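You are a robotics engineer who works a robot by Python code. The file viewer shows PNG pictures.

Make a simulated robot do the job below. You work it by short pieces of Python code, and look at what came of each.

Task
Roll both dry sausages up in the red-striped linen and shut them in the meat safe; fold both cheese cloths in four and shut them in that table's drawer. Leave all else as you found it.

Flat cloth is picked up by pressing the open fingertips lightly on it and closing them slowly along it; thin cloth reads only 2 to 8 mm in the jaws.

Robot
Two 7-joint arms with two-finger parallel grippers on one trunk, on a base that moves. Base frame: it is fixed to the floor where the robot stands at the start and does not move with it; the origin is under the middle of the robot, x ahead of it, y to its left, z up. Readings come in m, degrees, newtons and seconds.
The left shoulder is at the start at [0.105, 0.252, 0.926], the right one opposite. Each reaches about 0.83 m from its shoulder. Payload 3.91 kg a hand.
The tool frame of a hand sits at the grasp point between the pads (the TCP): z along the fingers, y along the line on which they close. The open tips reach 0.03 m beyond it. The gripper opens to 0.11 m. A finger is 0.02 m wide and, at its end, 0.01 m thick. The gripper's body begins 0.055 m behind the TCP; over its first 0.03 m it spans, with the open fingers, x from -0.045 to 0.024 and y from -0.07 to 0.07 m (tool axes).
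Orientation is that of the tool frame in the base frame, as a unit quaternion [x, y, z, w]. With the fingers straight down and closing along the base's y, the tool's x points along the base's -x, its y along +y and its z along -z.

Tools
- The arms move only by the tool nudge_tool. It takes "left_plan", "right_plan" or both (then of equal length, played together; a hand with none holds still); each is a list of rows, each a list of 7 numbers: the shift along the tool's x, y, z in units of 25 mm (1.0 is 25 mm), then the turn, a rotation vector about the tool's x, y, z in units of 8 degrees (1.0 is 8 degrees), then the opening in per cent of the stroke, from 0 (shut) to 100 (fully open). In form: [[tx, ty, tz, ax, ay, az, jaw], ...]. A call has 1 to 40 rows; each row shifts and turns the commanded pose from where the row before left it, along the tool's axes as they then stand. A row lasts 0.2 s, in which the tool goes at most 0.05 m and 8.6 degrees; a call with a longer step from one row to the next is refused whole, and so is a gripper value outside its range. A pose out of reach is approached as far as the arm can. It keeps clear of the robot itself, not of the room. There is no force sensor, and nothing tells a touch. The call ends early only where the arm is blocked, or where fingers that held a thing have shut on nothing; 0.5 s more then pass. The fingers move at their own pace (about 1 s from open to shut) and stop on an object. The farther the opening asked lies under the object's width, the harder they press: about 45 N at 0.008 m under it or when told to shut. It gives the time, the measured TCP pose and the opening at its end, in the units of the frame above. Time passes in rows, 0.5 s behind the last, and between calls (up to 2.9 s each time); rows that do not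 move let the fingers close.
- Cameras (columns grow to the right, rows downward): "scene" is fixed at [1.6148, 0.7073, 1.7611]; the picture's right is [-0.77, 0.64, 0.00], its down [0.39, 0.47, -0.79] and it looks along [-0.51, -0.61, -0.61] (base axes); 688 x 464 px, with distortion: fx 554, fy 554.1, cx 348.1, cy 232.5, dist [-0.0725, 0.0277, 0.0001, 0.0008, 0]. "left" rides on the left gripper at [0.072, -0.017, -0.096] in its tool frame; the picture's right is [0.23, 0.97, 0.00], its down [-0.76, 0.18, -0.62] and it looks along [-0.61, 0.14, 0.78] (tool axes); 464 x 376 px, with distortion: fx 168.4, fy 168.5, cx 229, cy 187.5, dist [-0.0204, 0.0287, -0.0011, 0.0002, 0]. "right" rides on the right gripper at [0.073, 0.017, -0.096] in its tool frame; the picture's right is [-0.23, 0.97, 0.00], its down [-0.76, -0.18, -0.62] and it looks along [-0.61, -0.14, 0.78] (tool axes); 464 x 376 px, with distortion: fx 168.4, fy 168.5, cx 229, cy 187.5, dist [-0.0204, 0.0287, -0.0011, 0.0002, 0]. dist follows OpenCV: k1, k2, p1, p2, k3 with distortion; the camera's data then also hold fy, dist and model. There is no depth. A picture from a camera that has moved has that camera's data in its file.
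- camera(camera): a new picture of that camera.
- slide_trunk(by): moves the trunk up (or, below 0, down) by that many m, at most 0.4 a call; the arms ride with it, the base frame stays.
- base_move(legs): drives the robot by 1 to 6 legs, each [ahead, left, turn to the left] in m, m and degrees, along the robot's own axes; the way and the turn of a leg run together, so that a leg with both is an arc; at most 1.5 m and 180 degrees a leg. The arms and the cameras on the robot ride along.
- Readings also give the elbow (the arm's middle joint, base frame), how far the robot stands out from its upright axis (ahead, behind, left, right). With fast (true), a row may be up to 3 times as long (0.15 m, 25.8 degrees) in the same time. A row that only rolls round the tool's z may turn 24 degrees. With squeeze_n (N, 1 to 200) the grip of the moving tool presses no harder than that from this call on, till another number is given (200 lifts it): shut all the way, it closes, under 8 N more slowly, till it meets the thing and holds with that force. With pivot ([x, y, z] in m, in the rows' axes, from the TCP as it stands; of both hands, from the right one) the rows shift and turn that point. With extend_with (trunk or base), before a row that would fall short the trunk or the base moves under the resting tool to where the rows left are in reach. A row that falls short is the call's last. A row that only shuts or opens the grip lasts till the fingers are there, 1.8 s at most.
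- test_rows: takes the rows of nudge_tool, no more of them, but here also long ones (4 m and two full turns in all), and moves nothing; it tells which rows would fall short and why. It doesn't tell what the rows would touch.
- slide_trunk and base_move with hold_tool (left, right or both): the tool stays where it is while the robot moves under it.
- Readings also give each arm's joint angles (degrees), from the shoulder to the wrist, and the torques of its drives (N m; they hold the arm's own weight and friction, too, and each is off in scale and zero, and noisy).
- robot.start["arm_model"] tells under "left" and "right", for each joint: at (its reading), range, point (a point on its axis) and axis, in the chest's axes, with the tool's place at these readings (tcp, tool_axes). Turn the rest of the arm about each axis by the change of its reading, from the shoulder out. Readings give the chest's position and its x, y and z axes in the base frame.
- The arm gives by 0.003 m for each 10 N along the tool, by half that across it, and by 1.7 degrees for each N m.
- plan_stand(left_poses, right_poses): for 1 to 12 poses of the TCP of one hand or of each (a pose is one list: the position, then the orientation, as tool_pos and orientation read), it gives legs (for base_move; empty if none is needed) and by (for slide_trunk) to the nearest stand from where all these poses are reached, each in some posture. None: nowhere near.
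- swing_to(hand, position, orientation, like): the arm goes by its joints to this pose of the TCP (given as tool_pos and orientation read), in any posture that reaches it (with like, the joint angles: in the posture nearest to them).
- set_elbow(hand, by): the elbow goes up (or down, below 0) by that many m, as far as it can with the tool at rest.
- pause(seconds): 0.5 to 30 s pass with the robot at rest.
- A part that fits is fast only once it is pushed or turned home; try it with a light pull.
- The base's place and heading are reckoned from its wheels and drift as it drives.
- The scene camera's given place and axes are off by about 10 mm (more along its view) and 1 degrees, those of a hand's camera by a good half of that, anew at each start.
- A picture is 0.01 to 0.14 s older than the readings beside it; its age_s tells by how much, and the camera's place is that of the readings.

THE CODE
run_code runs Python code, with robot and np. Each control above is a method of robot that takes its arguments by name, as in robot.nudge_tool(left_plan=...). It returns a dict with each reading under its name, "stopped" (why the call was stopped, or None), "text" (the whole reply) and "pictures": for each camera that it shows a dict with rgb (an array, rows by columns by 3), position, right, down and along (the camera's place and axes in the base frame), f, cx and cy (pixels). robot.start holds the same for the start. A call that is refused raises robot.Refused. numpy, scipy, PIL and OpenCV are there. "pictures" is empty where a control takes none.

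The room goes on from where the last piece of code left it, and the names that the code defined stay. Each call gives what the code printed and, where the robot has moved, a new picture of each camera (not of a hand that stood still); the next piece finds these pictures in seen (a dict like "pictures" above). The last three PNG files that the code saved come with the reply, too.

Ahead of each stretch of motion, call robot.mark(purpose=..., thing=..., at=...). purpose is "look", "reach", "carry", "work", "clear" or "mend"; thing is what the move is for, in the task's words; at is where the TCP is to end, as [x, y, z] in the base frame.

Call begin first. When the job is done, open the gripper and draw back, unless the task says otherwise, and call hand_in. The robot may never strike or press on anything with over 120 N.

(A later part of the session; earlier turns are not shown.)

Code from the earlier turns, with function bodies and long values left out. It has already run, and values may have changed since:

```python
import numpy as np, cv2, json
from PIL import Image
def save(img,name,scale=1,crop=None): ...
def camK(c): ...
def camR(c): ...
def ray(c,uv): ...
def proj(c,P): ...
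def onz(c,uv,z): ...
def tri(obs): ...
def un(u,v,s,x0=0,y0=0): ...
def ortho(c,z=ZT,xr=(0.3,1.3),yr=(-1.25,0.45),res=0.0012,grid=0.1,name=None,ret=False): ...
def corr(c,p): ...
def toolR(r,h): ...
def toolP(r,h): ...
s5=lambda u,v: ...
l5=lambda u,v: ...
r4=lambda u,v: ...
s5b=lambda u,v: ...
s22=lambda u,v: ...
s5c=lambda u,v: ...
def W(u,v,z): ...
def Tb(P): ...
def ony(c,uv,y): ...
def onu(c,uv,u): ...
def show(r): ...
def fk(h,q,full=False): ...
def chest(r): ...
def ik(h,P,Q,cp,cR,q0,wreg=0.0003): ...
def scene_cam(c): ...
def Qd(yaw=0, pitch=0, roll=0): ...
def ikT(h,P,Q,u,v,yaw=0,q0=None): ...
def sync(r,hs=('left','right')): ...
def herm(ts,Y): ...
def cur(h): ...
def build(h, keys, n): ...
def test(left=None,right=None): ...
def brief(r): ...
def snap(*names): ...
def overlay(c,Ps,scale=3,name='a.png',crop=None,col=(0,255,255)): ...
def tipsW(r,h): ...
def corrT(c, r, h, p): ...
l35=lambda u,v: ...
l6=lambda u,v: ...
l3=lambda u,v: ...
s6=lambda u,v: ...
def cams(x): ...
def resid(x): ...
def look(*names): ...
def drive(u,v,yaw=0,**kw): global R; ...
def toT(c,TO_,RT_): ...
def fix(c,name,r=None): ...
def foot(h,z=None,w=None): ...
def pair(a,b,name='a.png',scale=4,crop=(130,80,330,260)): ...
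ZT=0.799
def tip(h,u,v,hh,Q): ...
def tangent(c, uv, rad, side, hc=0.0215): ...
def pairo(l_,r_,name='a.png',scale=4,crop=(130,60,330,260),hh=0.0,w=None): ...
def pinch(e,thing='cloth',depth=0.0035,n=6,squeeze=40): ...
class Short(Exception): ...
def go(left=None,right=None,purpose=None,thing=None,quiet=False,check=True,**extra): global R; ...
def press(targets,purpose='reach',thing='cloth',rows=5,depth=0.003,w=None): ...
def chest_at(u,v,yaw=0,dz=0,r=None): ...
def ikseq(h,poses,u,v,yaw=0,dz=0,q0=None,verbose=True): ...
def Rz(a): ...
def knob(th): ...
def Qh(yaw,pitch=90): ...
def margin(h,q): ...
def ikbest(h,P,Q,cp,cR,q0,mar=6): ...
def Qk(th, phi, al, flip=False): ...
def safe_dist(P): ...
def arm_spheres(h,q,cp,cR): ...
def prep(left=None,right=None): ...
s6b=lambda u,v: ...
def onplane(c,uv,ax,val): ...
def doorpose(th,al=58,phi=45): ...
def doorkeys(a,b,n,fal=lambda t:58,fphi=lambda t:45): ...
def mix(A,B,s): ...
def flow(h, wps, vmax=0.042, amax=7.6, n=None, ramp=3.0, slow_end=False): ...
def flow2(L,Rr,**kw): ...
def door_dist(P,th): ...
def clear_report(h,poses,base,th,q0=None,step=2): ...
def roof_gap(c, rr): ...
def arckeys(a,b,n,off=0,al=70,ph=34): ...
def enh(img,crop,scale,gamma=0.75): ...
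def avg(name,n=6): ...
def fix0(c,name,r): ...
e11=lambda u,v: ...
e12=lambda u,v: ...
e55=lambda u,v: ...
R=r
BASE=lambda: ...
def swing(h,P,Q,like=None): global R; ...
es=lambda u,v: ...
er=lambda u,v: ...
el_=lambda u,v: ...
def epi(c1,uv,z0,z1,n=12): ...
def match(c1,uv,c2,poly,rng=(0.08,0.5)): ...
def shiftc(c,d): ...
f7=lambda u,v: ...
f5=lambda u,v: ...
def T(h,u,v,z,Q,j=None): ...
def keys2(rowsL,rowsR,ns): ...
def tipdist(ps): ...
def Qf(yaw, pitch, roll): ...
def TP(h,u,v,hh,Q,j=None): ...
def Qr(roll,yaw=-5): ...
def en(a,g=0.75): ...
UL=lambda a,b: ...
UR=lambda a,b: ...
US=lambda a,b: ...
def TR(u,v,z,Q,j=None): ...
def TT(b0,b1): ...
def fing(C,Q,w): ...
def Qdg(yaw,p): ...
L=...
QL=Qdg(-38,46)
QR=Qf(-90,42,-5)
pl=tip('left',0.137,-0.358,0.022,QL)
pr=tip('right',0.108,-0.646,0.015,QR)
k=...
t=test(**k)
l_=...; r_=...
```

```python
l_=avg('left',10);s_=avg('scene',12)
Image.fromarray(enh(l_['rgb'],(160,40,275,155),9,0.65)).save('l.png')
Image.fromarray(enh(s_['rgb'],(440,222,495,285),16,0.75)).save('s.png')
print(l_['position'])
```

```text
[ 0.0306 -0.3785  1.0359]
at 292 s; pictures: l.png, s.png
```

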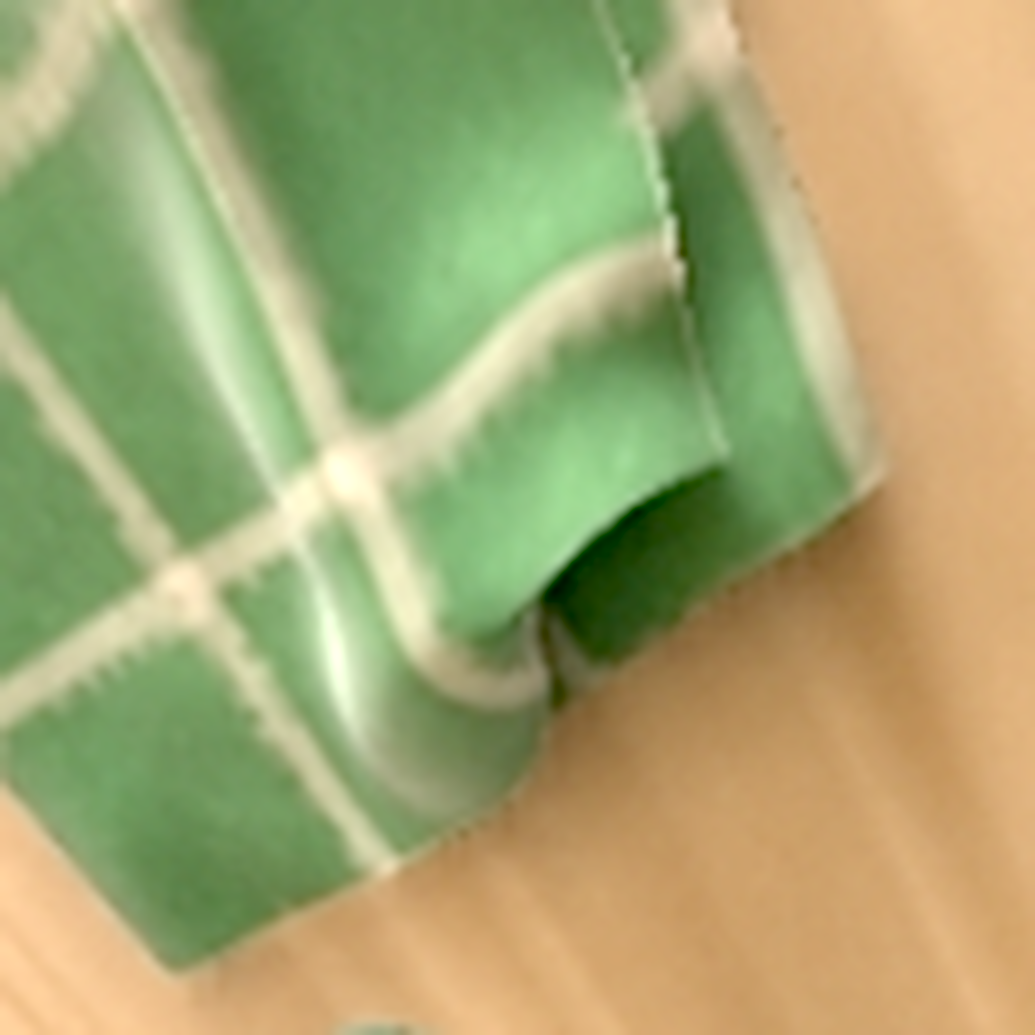

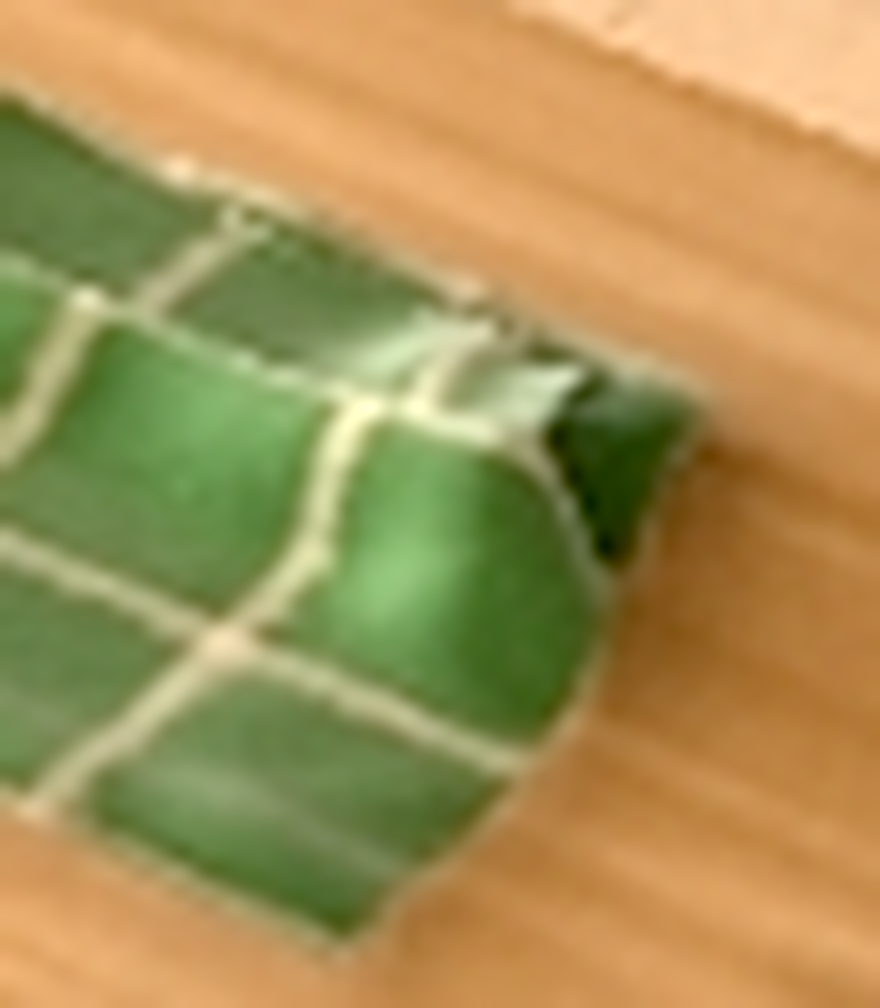

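```python
Qm=Qd(-1)
Rr=[TP('right',0.14,-0.56,0.10,Qd(-30),0.05),TP('right',0.162,-0.492,0.045,Qm,0.054)]
k=dict(right=flow('right',Rr,vmax=0.035,amax=7.8));print(len(k['right']));t=test(**k)
if 'every row' in t['text']:
    r=go(**k,purpose='reach',thing='green cheese cloth')
    r_=avg('right',6);s_=avg('scene',4)
    overlay(r_,foot('right',ZT+0.008),3,'r.png',(0,0,464,260))
    Image.fromarray(en(ortho(r_,0.808,(0.02,0.30),(-0.70,-0.28),0.0004,0.02,ret=True))).save('o.png')
```

```text
12
every row is in reach
stopped: None t 294.9
left [ 0.0909 -0.3097  0.9579] err [-0.0014  0.0003 -0.0001] 0.4 jaw 0.0452 q [52.6, 36.0, -50.3, 136.9, -136.3, 115.1, -64.4] tq [13.61, 2.01, 6.54, 2.67, -0.4, -0.19, -0.09] elbow [-0.04 -0.05  1.01]
right [ 0.1601 -0.4918  0.8802] err [-0.0019  0.0002  0.0002] 0.1 jaw 0.0542 q [107.0, 10.2, -117.6, 94.9, -91.6, 62.6, -94.4] tq [22.29, 0.7, 10.91, -0.21, -0.08, -0.08, 0.03] elbow [ 0.11 -0.76  1.21]
base [-0.2619 -0.4769] -0.2 trunk [-0.476, 0.039]
at 295 s; pictures: scene, right, r.png, o.png
```

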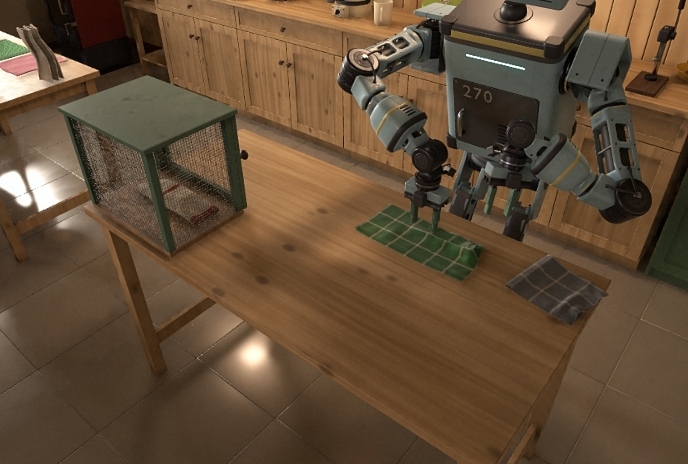

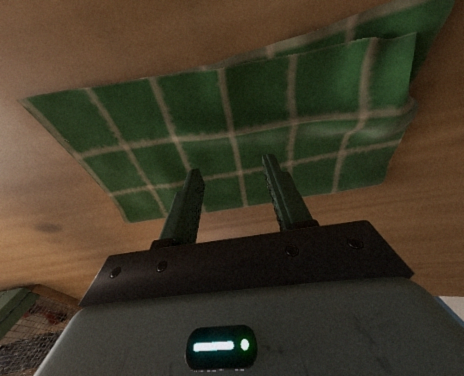

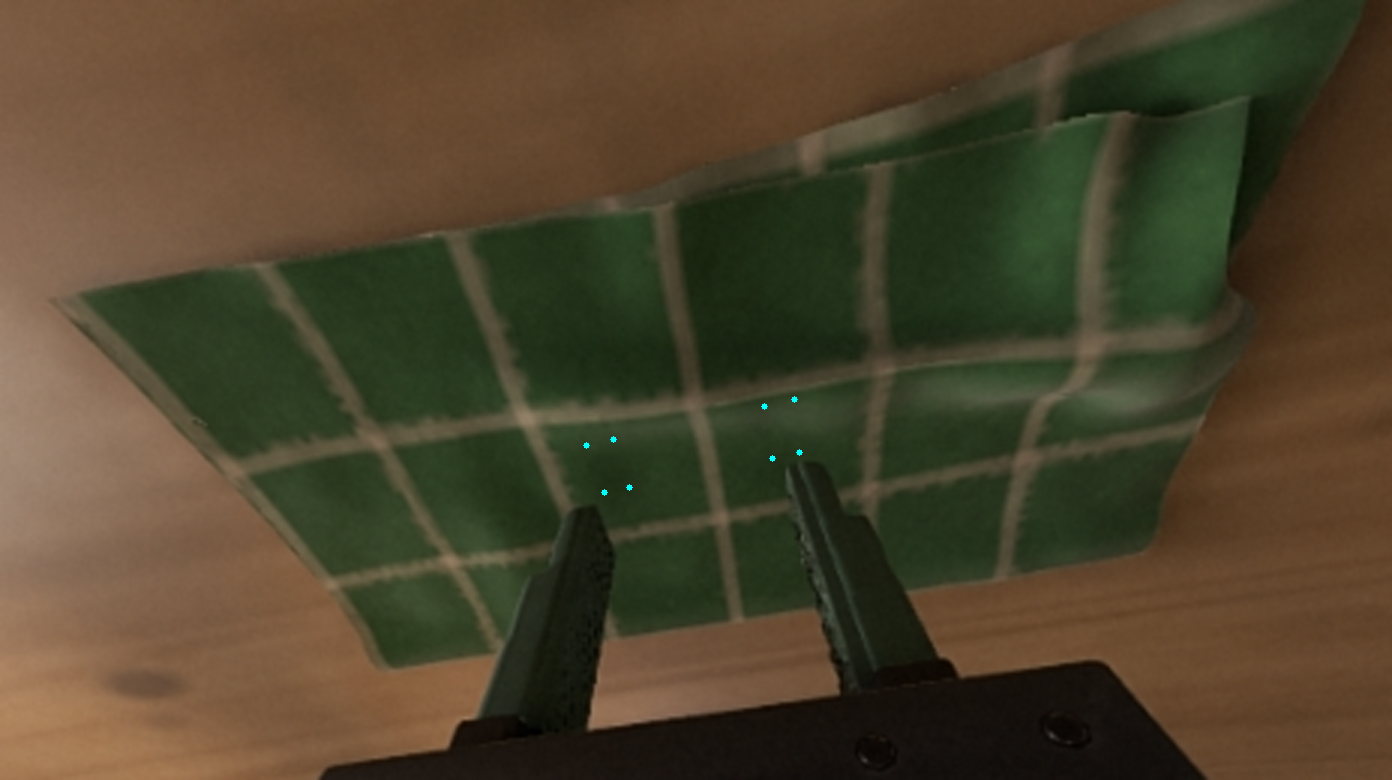

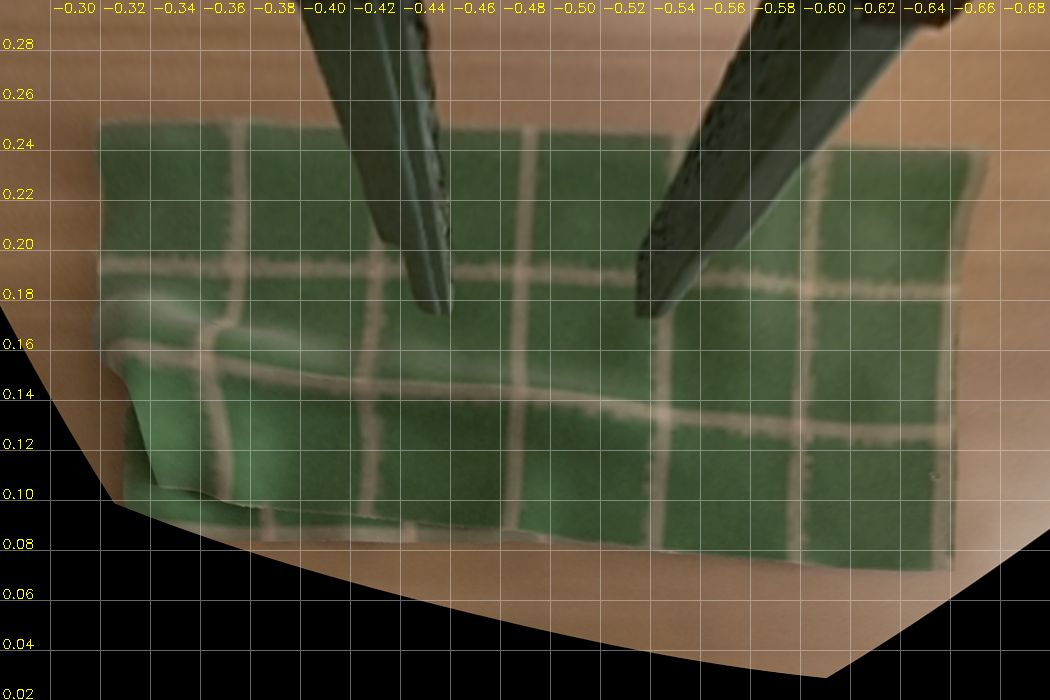

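```python
Qm=Qd(-2.5);tq0=np.array(R['right_joint torques'])
r=go(right=[(3,[0.169,-0.491,0.844],Qm,None),(5,[0.169,-0.491,0.8315],Qm,None)],purpose='reach',thing='green cheese cloth')
e={'right':float(Tb(toolP(r,'right'))[2]-cur('right')[0][2])};print(e,np.array(r['right_joint torques'])-tq0)
if e['right']>0.0015:
    r=pinch(e,'green cheese cloth',depth=0.0045,n=9);print(np.array(r['right_joint torques'])-tq0)
    r_=avg('right',3);s_=avg('scene',4)
    Image.fromarray(enh(r_['rgb'],(0,0,464,260),3,0.7)).save('r.png')
    Image.fromarray(enh(s_['rgb'],(335,175,535,305),6)).save('s.png')
```

```text
stopped: None t 296.5
left [ 0.0903 -0.3094  0.958 ] err [-0.0019  0.0006  0.    ] 0.3 jaw 0.0452 q [52.5, 36.0, -50.3, 136.9, -136.3, 115.2, -64.4] tq [14.71, 1.28, 6.81, 2.85, -0.32, -0.02, -0.1] elbow [-0.04 -0.05  1.  ]
right [ 0.1675 -0.4899  0.8347] err [-0.0015  0.0011  0.0032] 0.3 jaw 0.0532 q [101.7, 7.9, -119.5, 88.3, -94.2, 60.1, -95.0] tq [19.81, 0.29, 7.76, -0.27, -0.16, -0.26, -0.01] elbow [ 0.1  -0.75  1.18]
base [-0.2619 -0.4769] -0.2 trunk [-0.476, 0.039]
{'right': 0.0031999999999999806} [-2.48 -0.41 -3.15 -0.06 -0.08 -0.18 -0.04]
jaws {'right': 0.0018} {'right': array([ 0.1674, -0.4899,  0.8349])}
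[-5.43 -0.44 -4.13 -0.27  0.08 -0.32 -0.11]
at 299 s; pictures: scene, right, r.png, s.png
```

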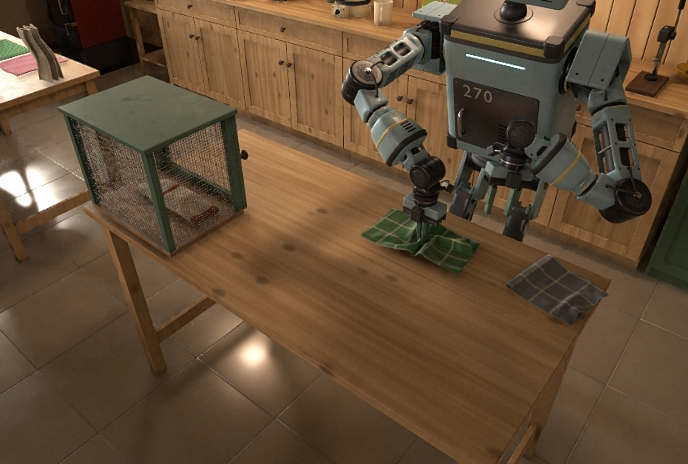

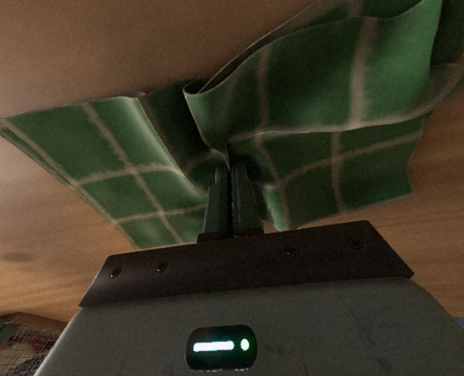

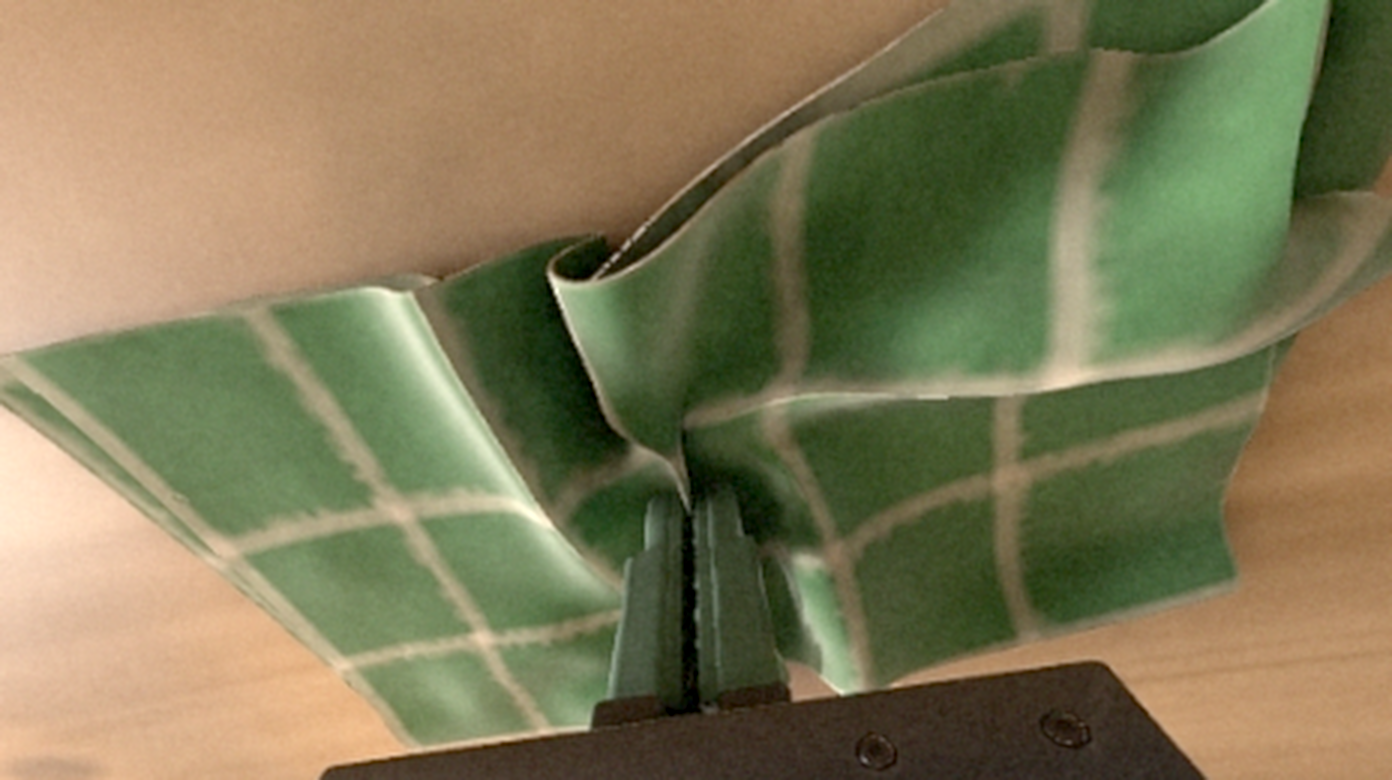

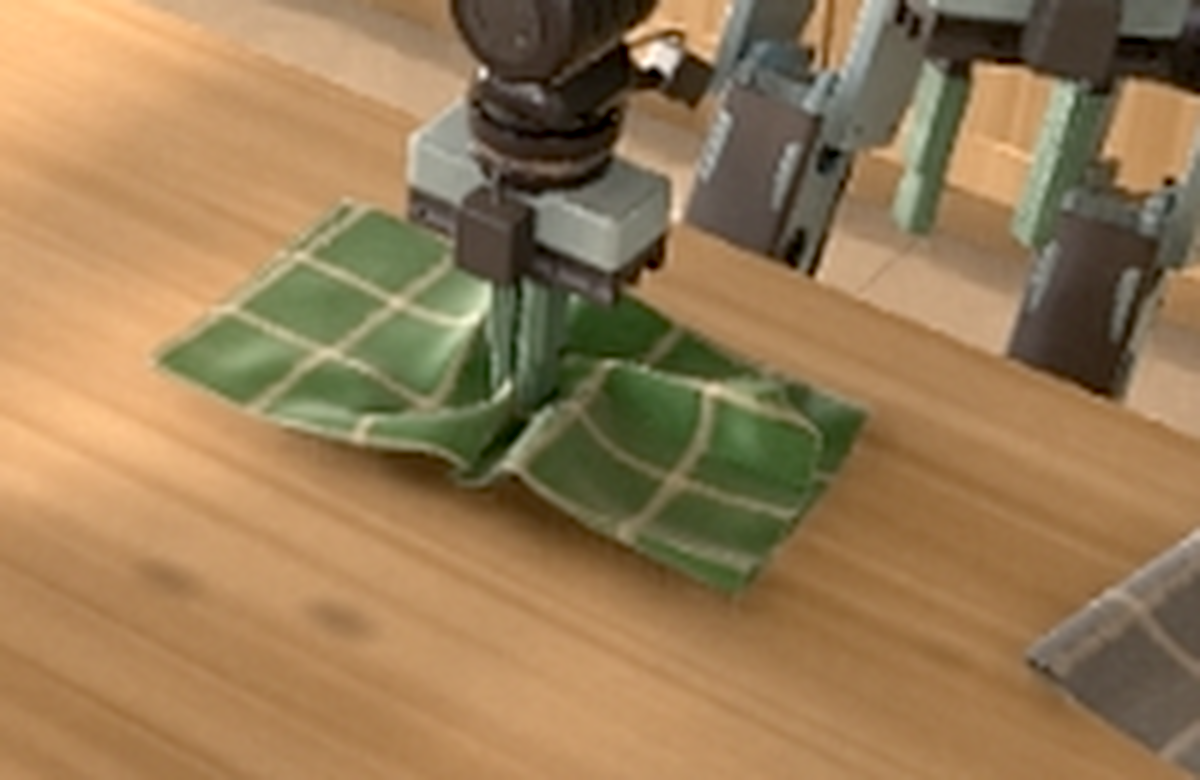

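```python
r=go(right=flow('right',[TP('right',0.168,-0.491,0.055,Qm)],vmax=0.016,ramp=2),purpose='work',thing='green cheese cloth',quiet=True);print(r['right_gripper_width'])
r_=avg('right',4);s_=avg('scene',6);l_=avg('left',4)
Image.fromarray(enh(r_['rgb'],(0,0,464,260),3,0.65)).save('r.png')
Image.fromarray(enh(s_['rgb'],(345,175,505,295),7)).save('s.png')
Image.fromarray(enh(l_['rgb'],(40,0,340,170),4,0.65)).save('l.png')
```

```text
0.0018
at 301 s; pictures: scene, right, r.png, s.png, l.png
```

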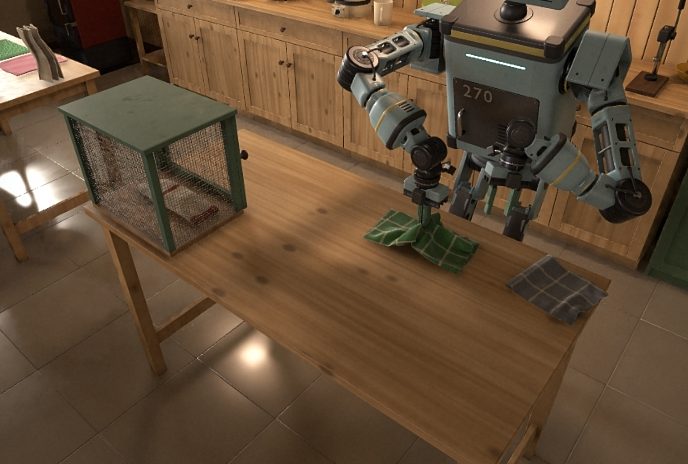

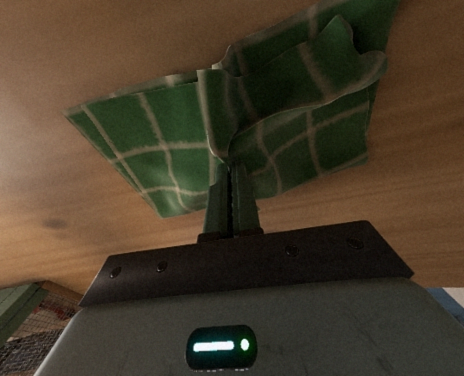

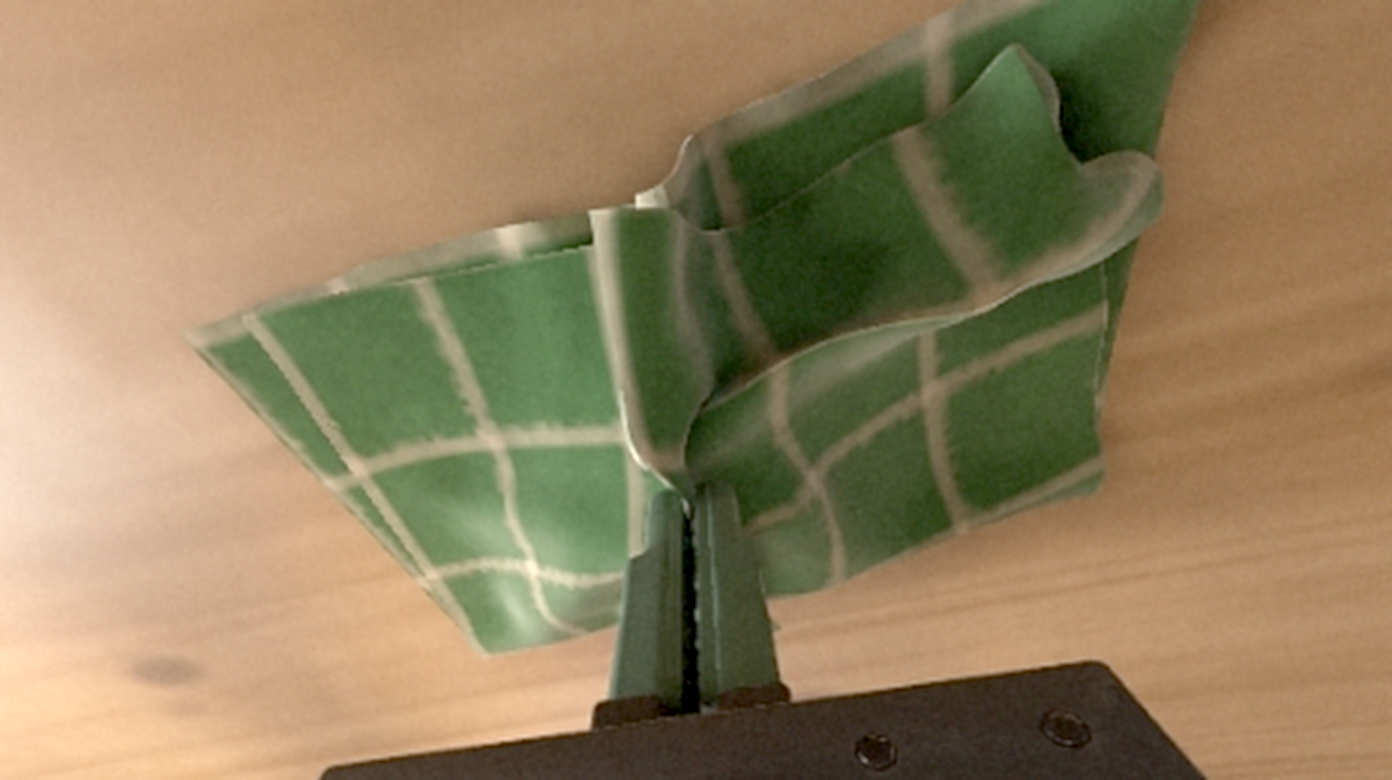

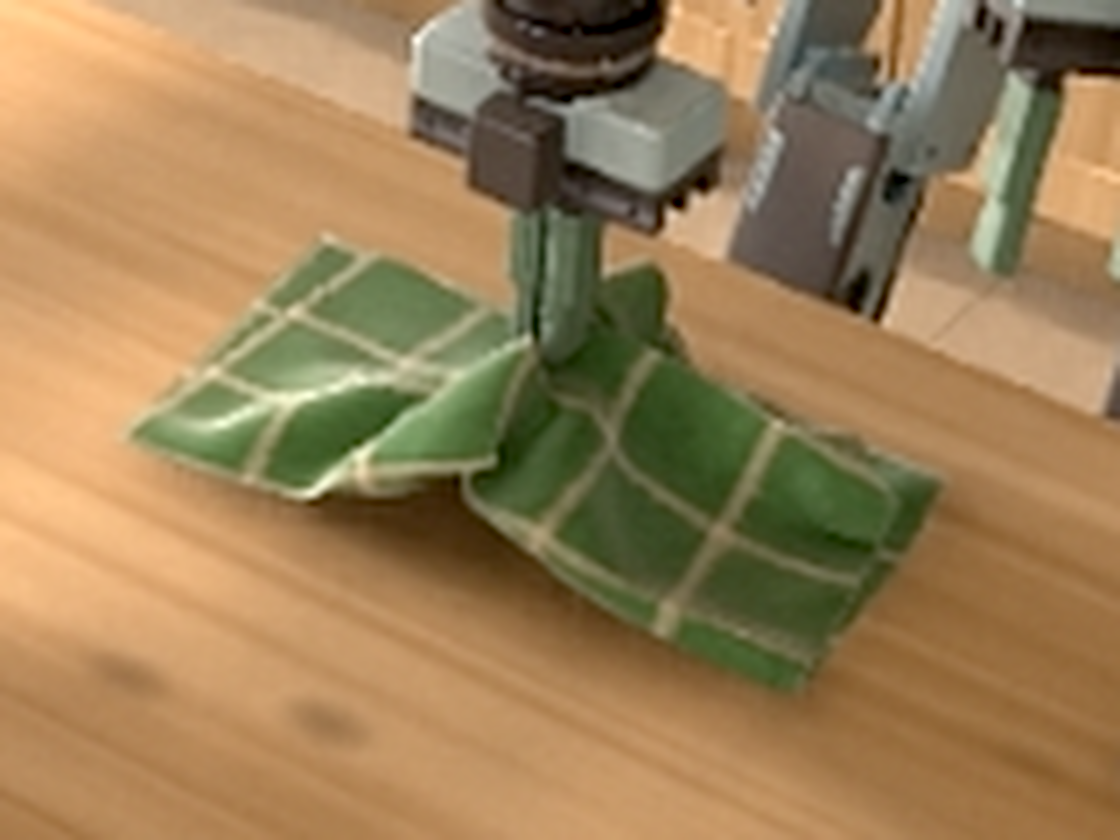

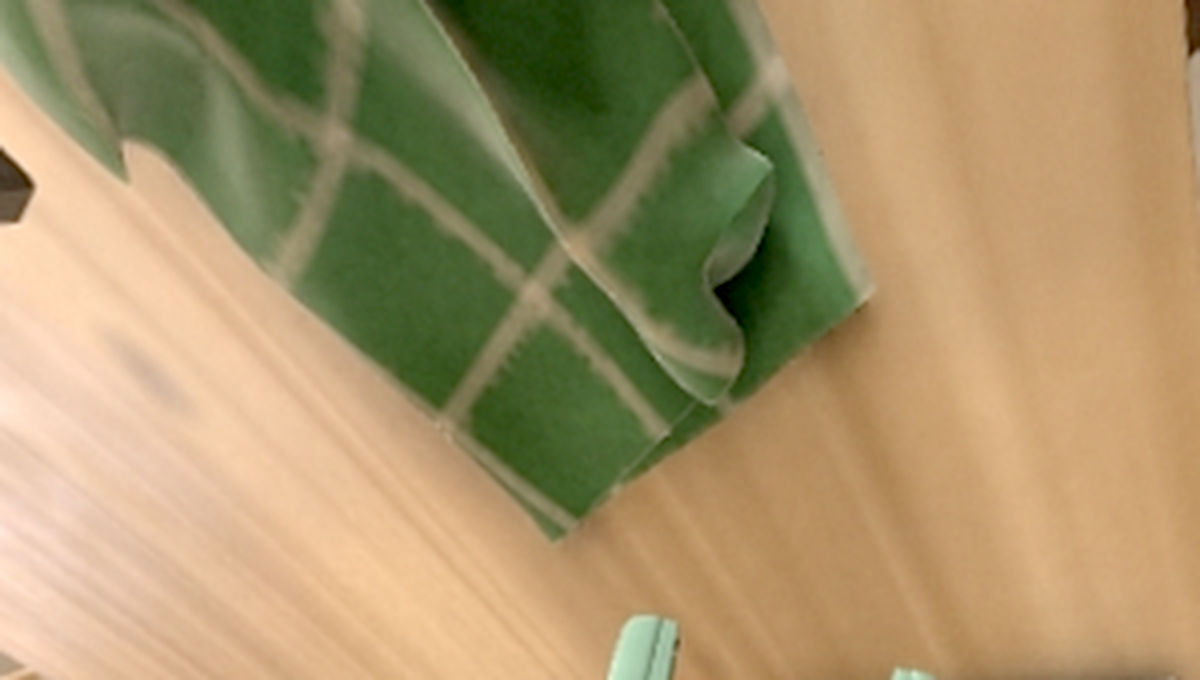

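```python
Image.fromarray(en(ortho(r_,0.806,(0.02,0.32),(-0.70,-0.28),0.0004,0.02,ret=True))).save('o.png')
Image.fromarray(en(ortho(s_,0.795,(0.02,0.32),(-0.70,-0.28),0.0004,0.02,ret=True))).save('s.png')
r_=avg('right',10);Image.fromarray(enh(r_['rgb'],(140,20,300,180),6,0.6)).save('r.png')
```

```text
at 301 s; pictures: o.png, s.png, r.png
```

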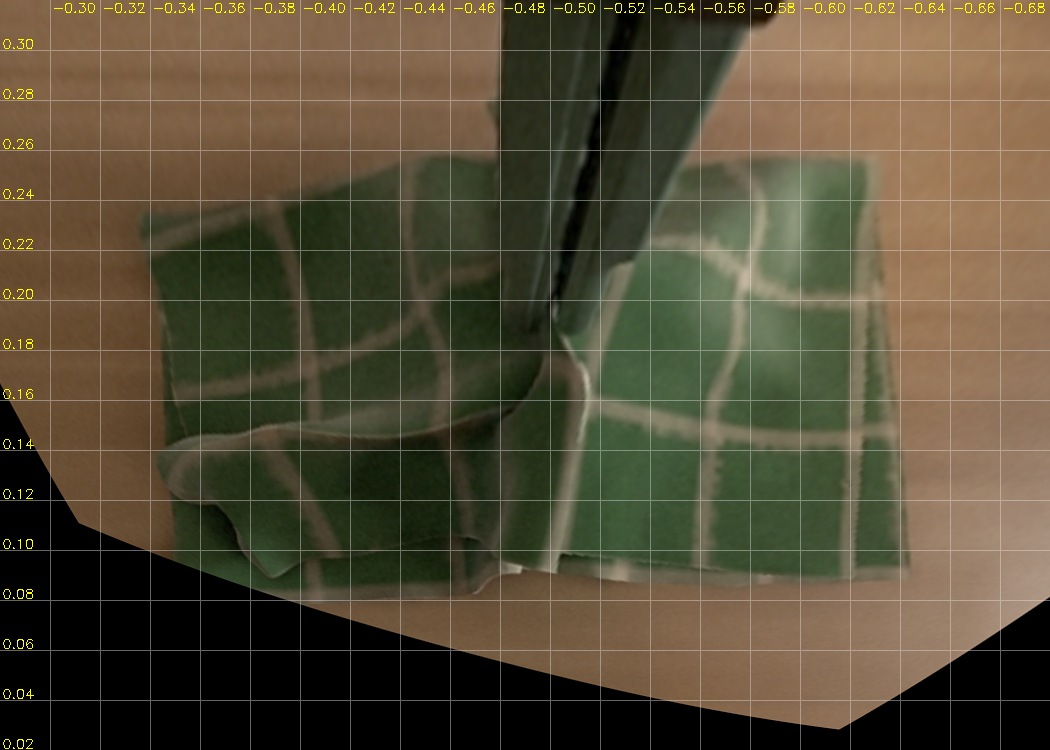

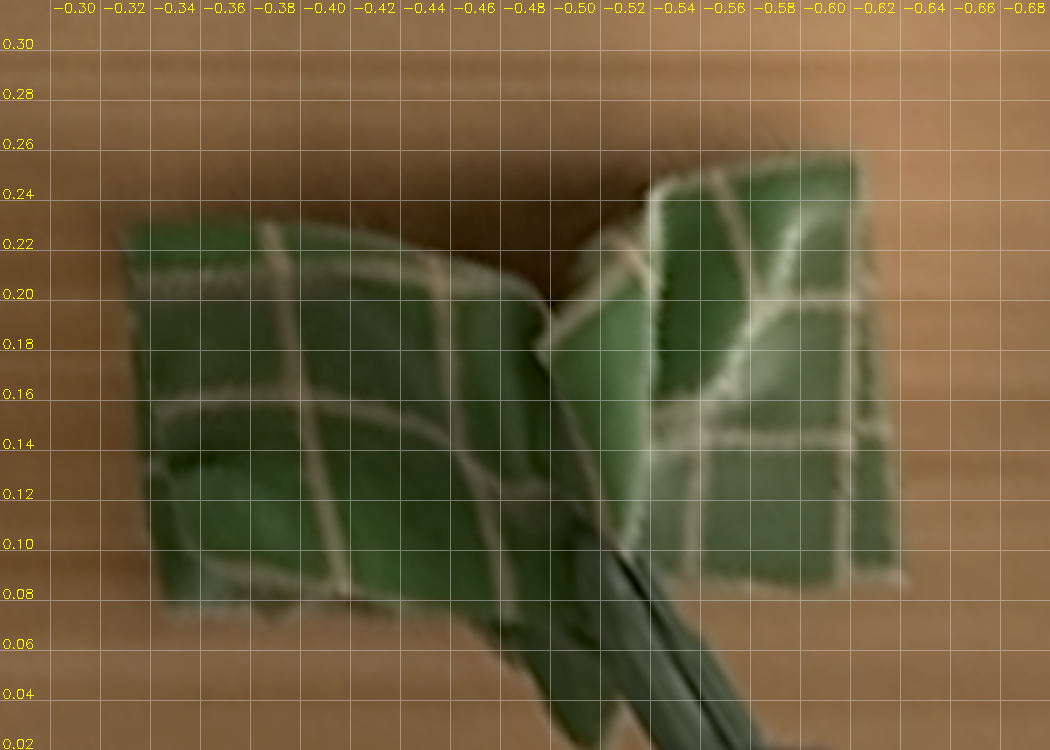

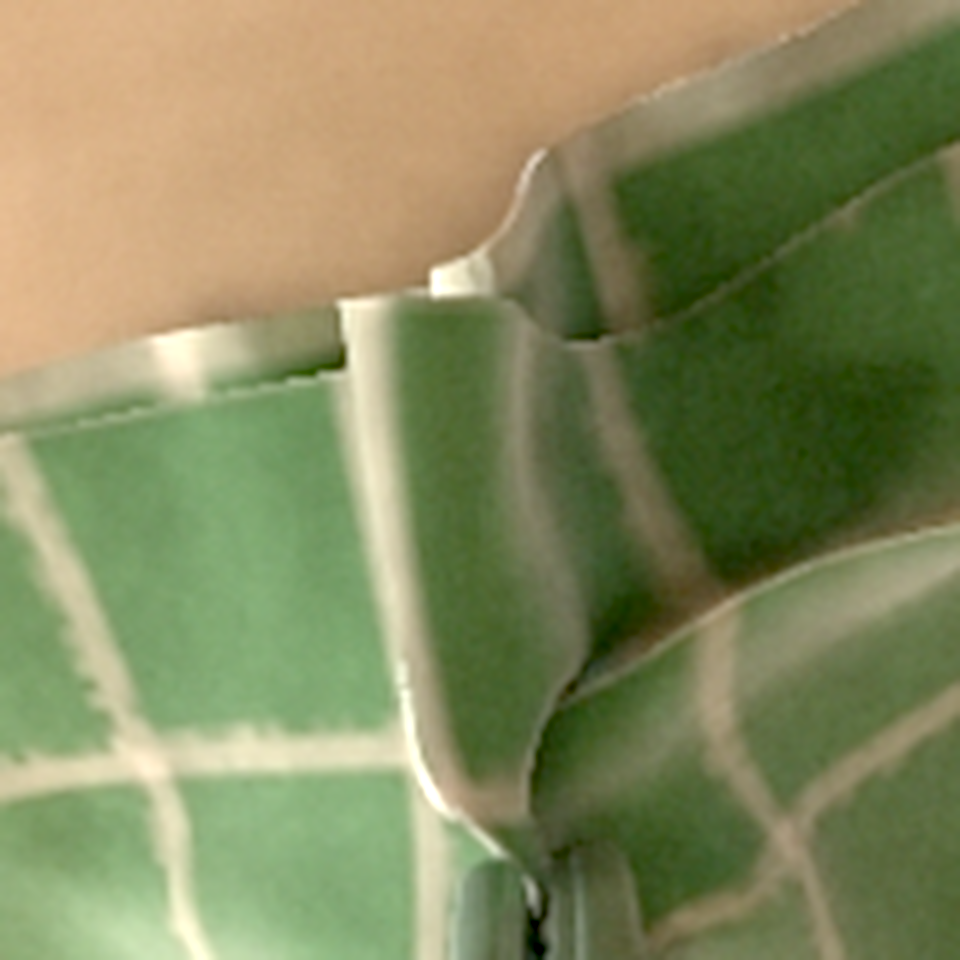

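```python
Qm=Qd(2)
r=go(right=[(2,tip('right',0.167,-0.490,0.038,Qm),Qm,0.0),(6,tip('right',0.165,-0.489,0.038,Qm),Qm,0.072),(9,[0.163,-0.489,0.842],Qm,None),(11,[0.163,-0.489,0.8302],Qm,None)],purpose='mend',thing='green cheese cloth')
r_=avg('right',4);s_=avg('scene',6)
Image.fromarray(enh(r_['rgb'],(0,0,464,260),3,0.65)).save('r.png')
Image.fromarray(enh(s_['rgb'],(345,175,505,295),7)).save('s.png')
```

```text
stopped: None t 303.9
left [ 0.0901 -0.3096  0.9583] err [-0.0022  0.0004  0.0003] 0.4 jaw 0.0452 q [52.4, 36.0, -50.4, 136.9, -136.3, 115.1, -64.4] tq [13.56, 1.93, 6.49, 2.76, -0.41, -0.19, -0.12] elbow [-0.04 -0.05  1.01]
right [ 0.1614 -0.4882  0.8346] err [-0.0016  0.0008  0.0044] 0.3 jaw 0.072 q [101.6, 7.7, -119.7, 89.3, -94.7, 60.0, -98.4] tq [18.6, -0.28, 7.26, -0.13, -0.1, -0.34, 0.03] elbow [ 0.1  -0.75  1.18]
base [-0.2619 -0.4769] -0.2 trunk [-0.476, 0.039]
at 304 s; pictures: scene, right, r.png, s.png
```

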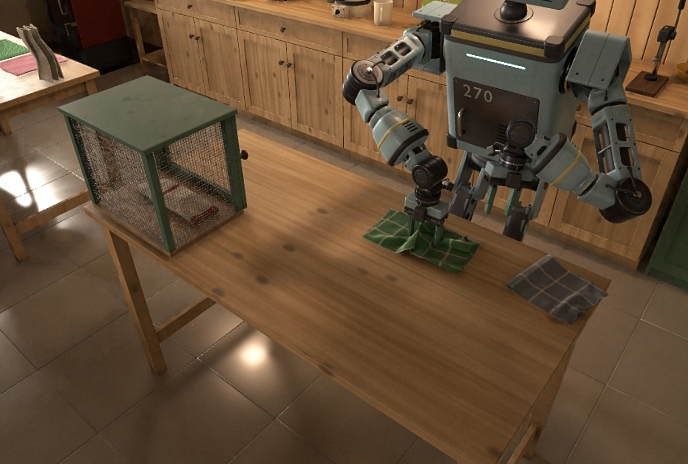

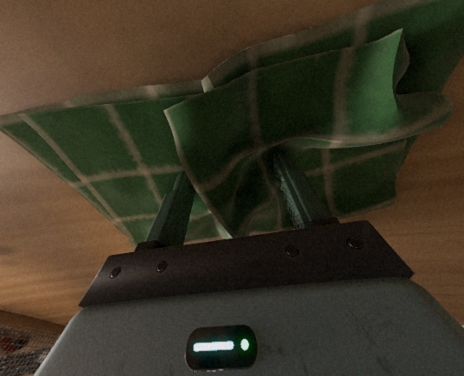

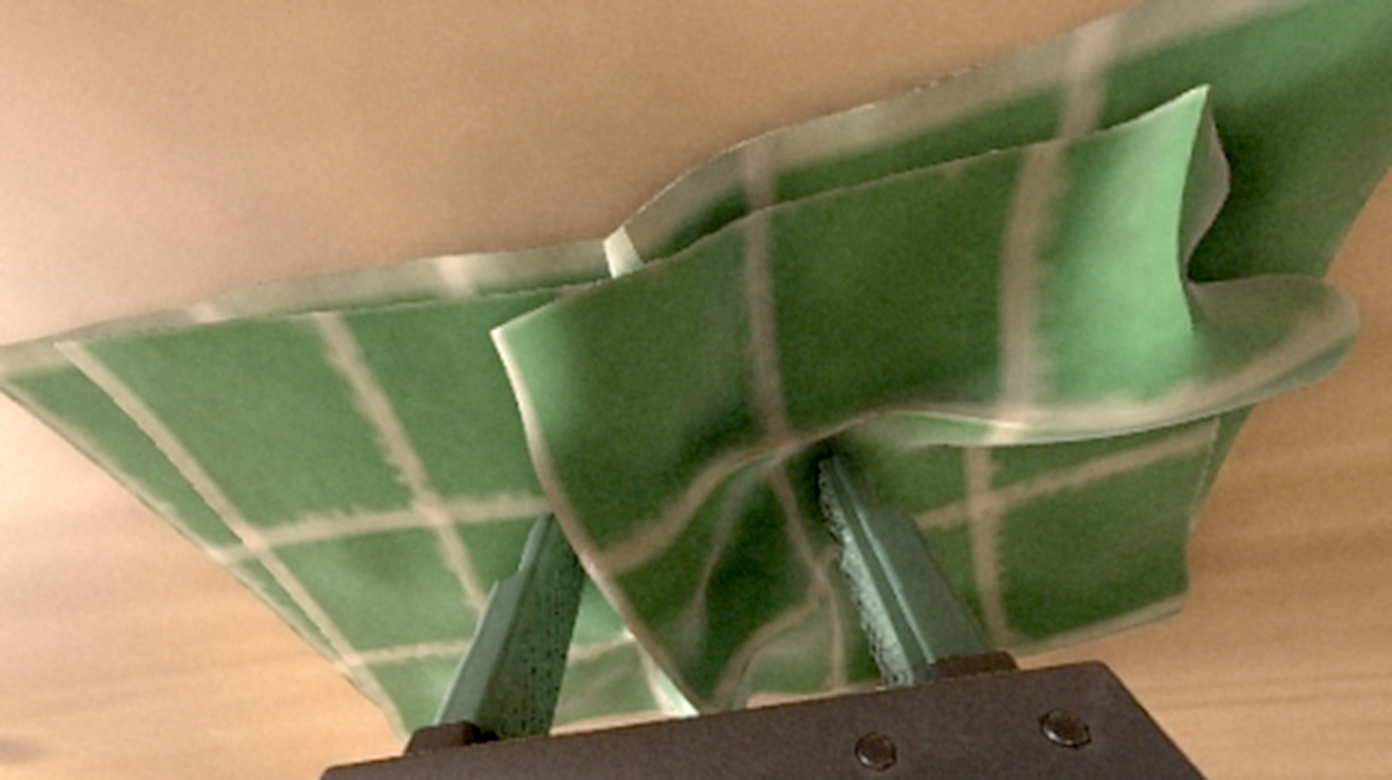

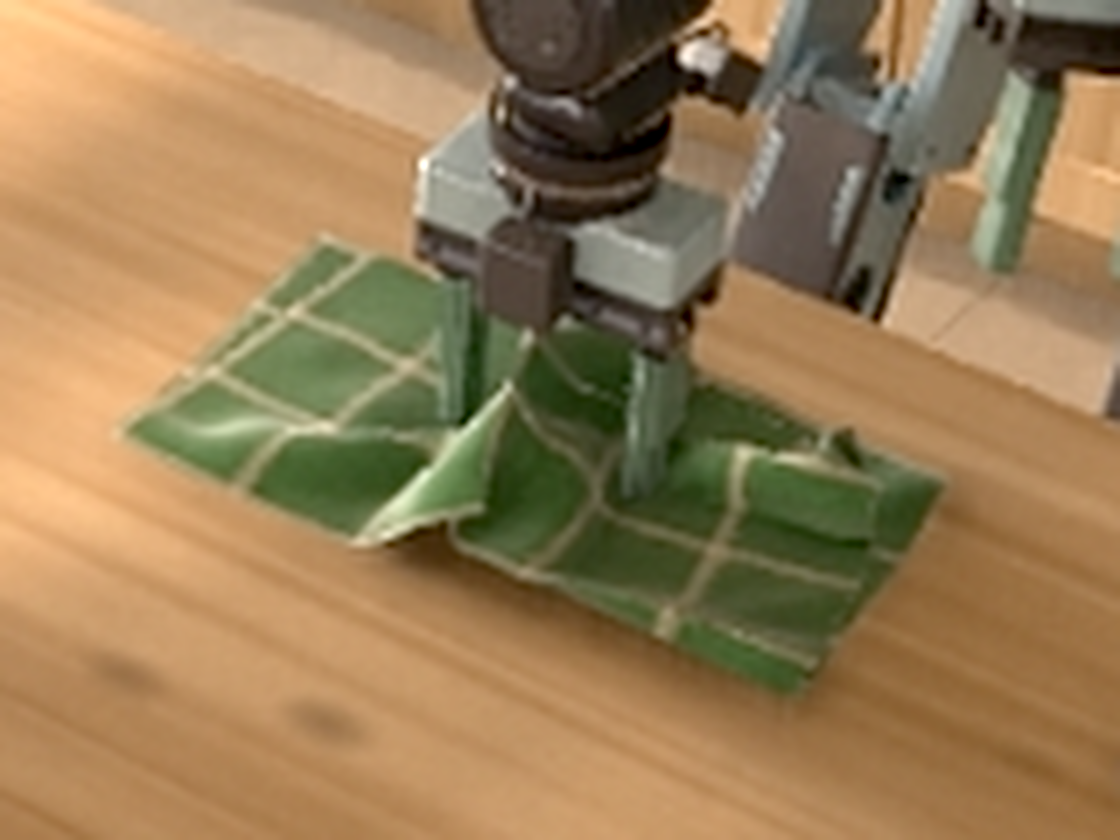

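```python
r=go(right=[(10,None,None,0.0)],purpose='work',thing='green cheese cloth',squeeze_n=40,quiet=True);print(r['right_gripper_width'])
r_=avg('right',4);s_=avg('scene',6)
Image.fromarray(enh(r_['rgb'],(0,0,464,260),3,0.65)).save('r.png')
Image.fromarray(enh(s_['rgb'],(345,175,505,295),7)).save('s.png')
```

```text
0.0028
at 308 s; pictures: scene, right, r.png, s.png
```

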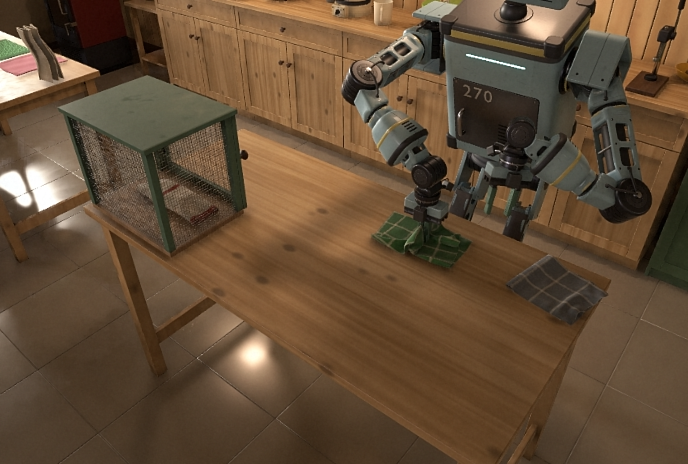

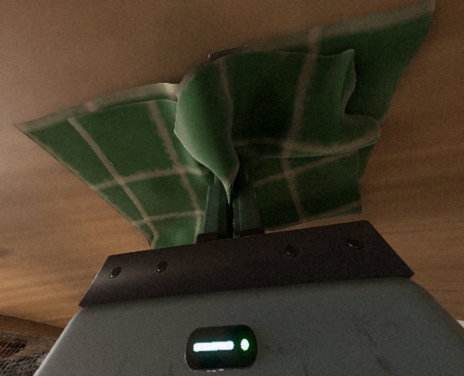

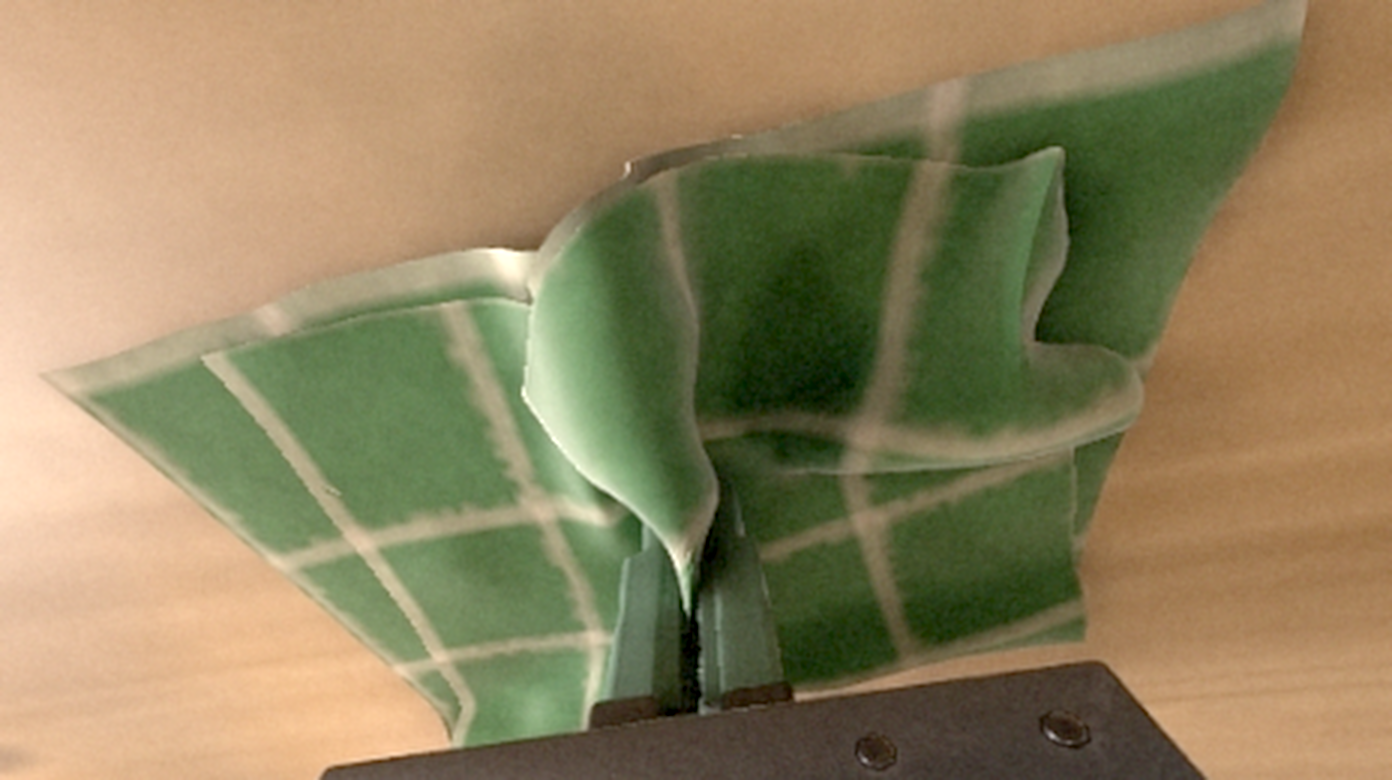

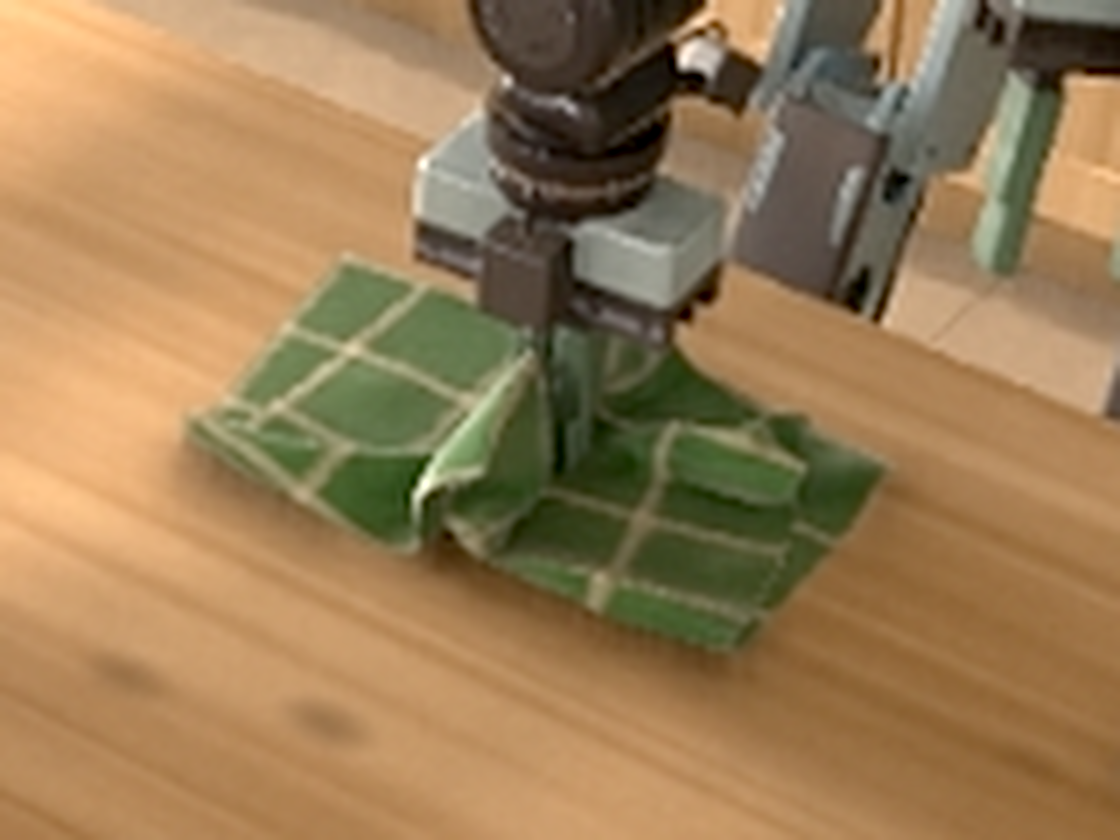

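```python
r=go(right=flow('right',[TP('right',0.160,-0.489,0.08,Qm),TP('right',0.135,-0.50,0.17,Qd(0))],vmax=0.022,ramp=2,slow_end=True),purpose='work',thing='green cheese cloth',quiet=True);print(r['right_gripper_width'])
r_=avg('right',4);s_=avg('scene',6);l_=avg('left',4)
Image.fromarray(enh(r_['rgb'],(80,0,400,240),4,0.65)).save('r.png')
Image.fromarray(enh(s_['rgb'],(375,145,495,275),7)).save('s.png')
Image.fromarray(enh(l_['rgb'],(0,0,300,170),4,0.65)).save('l.png')
```

```text
0.0028
at 310 s; pictures: scene, right, r.png, s.png, l.png
```

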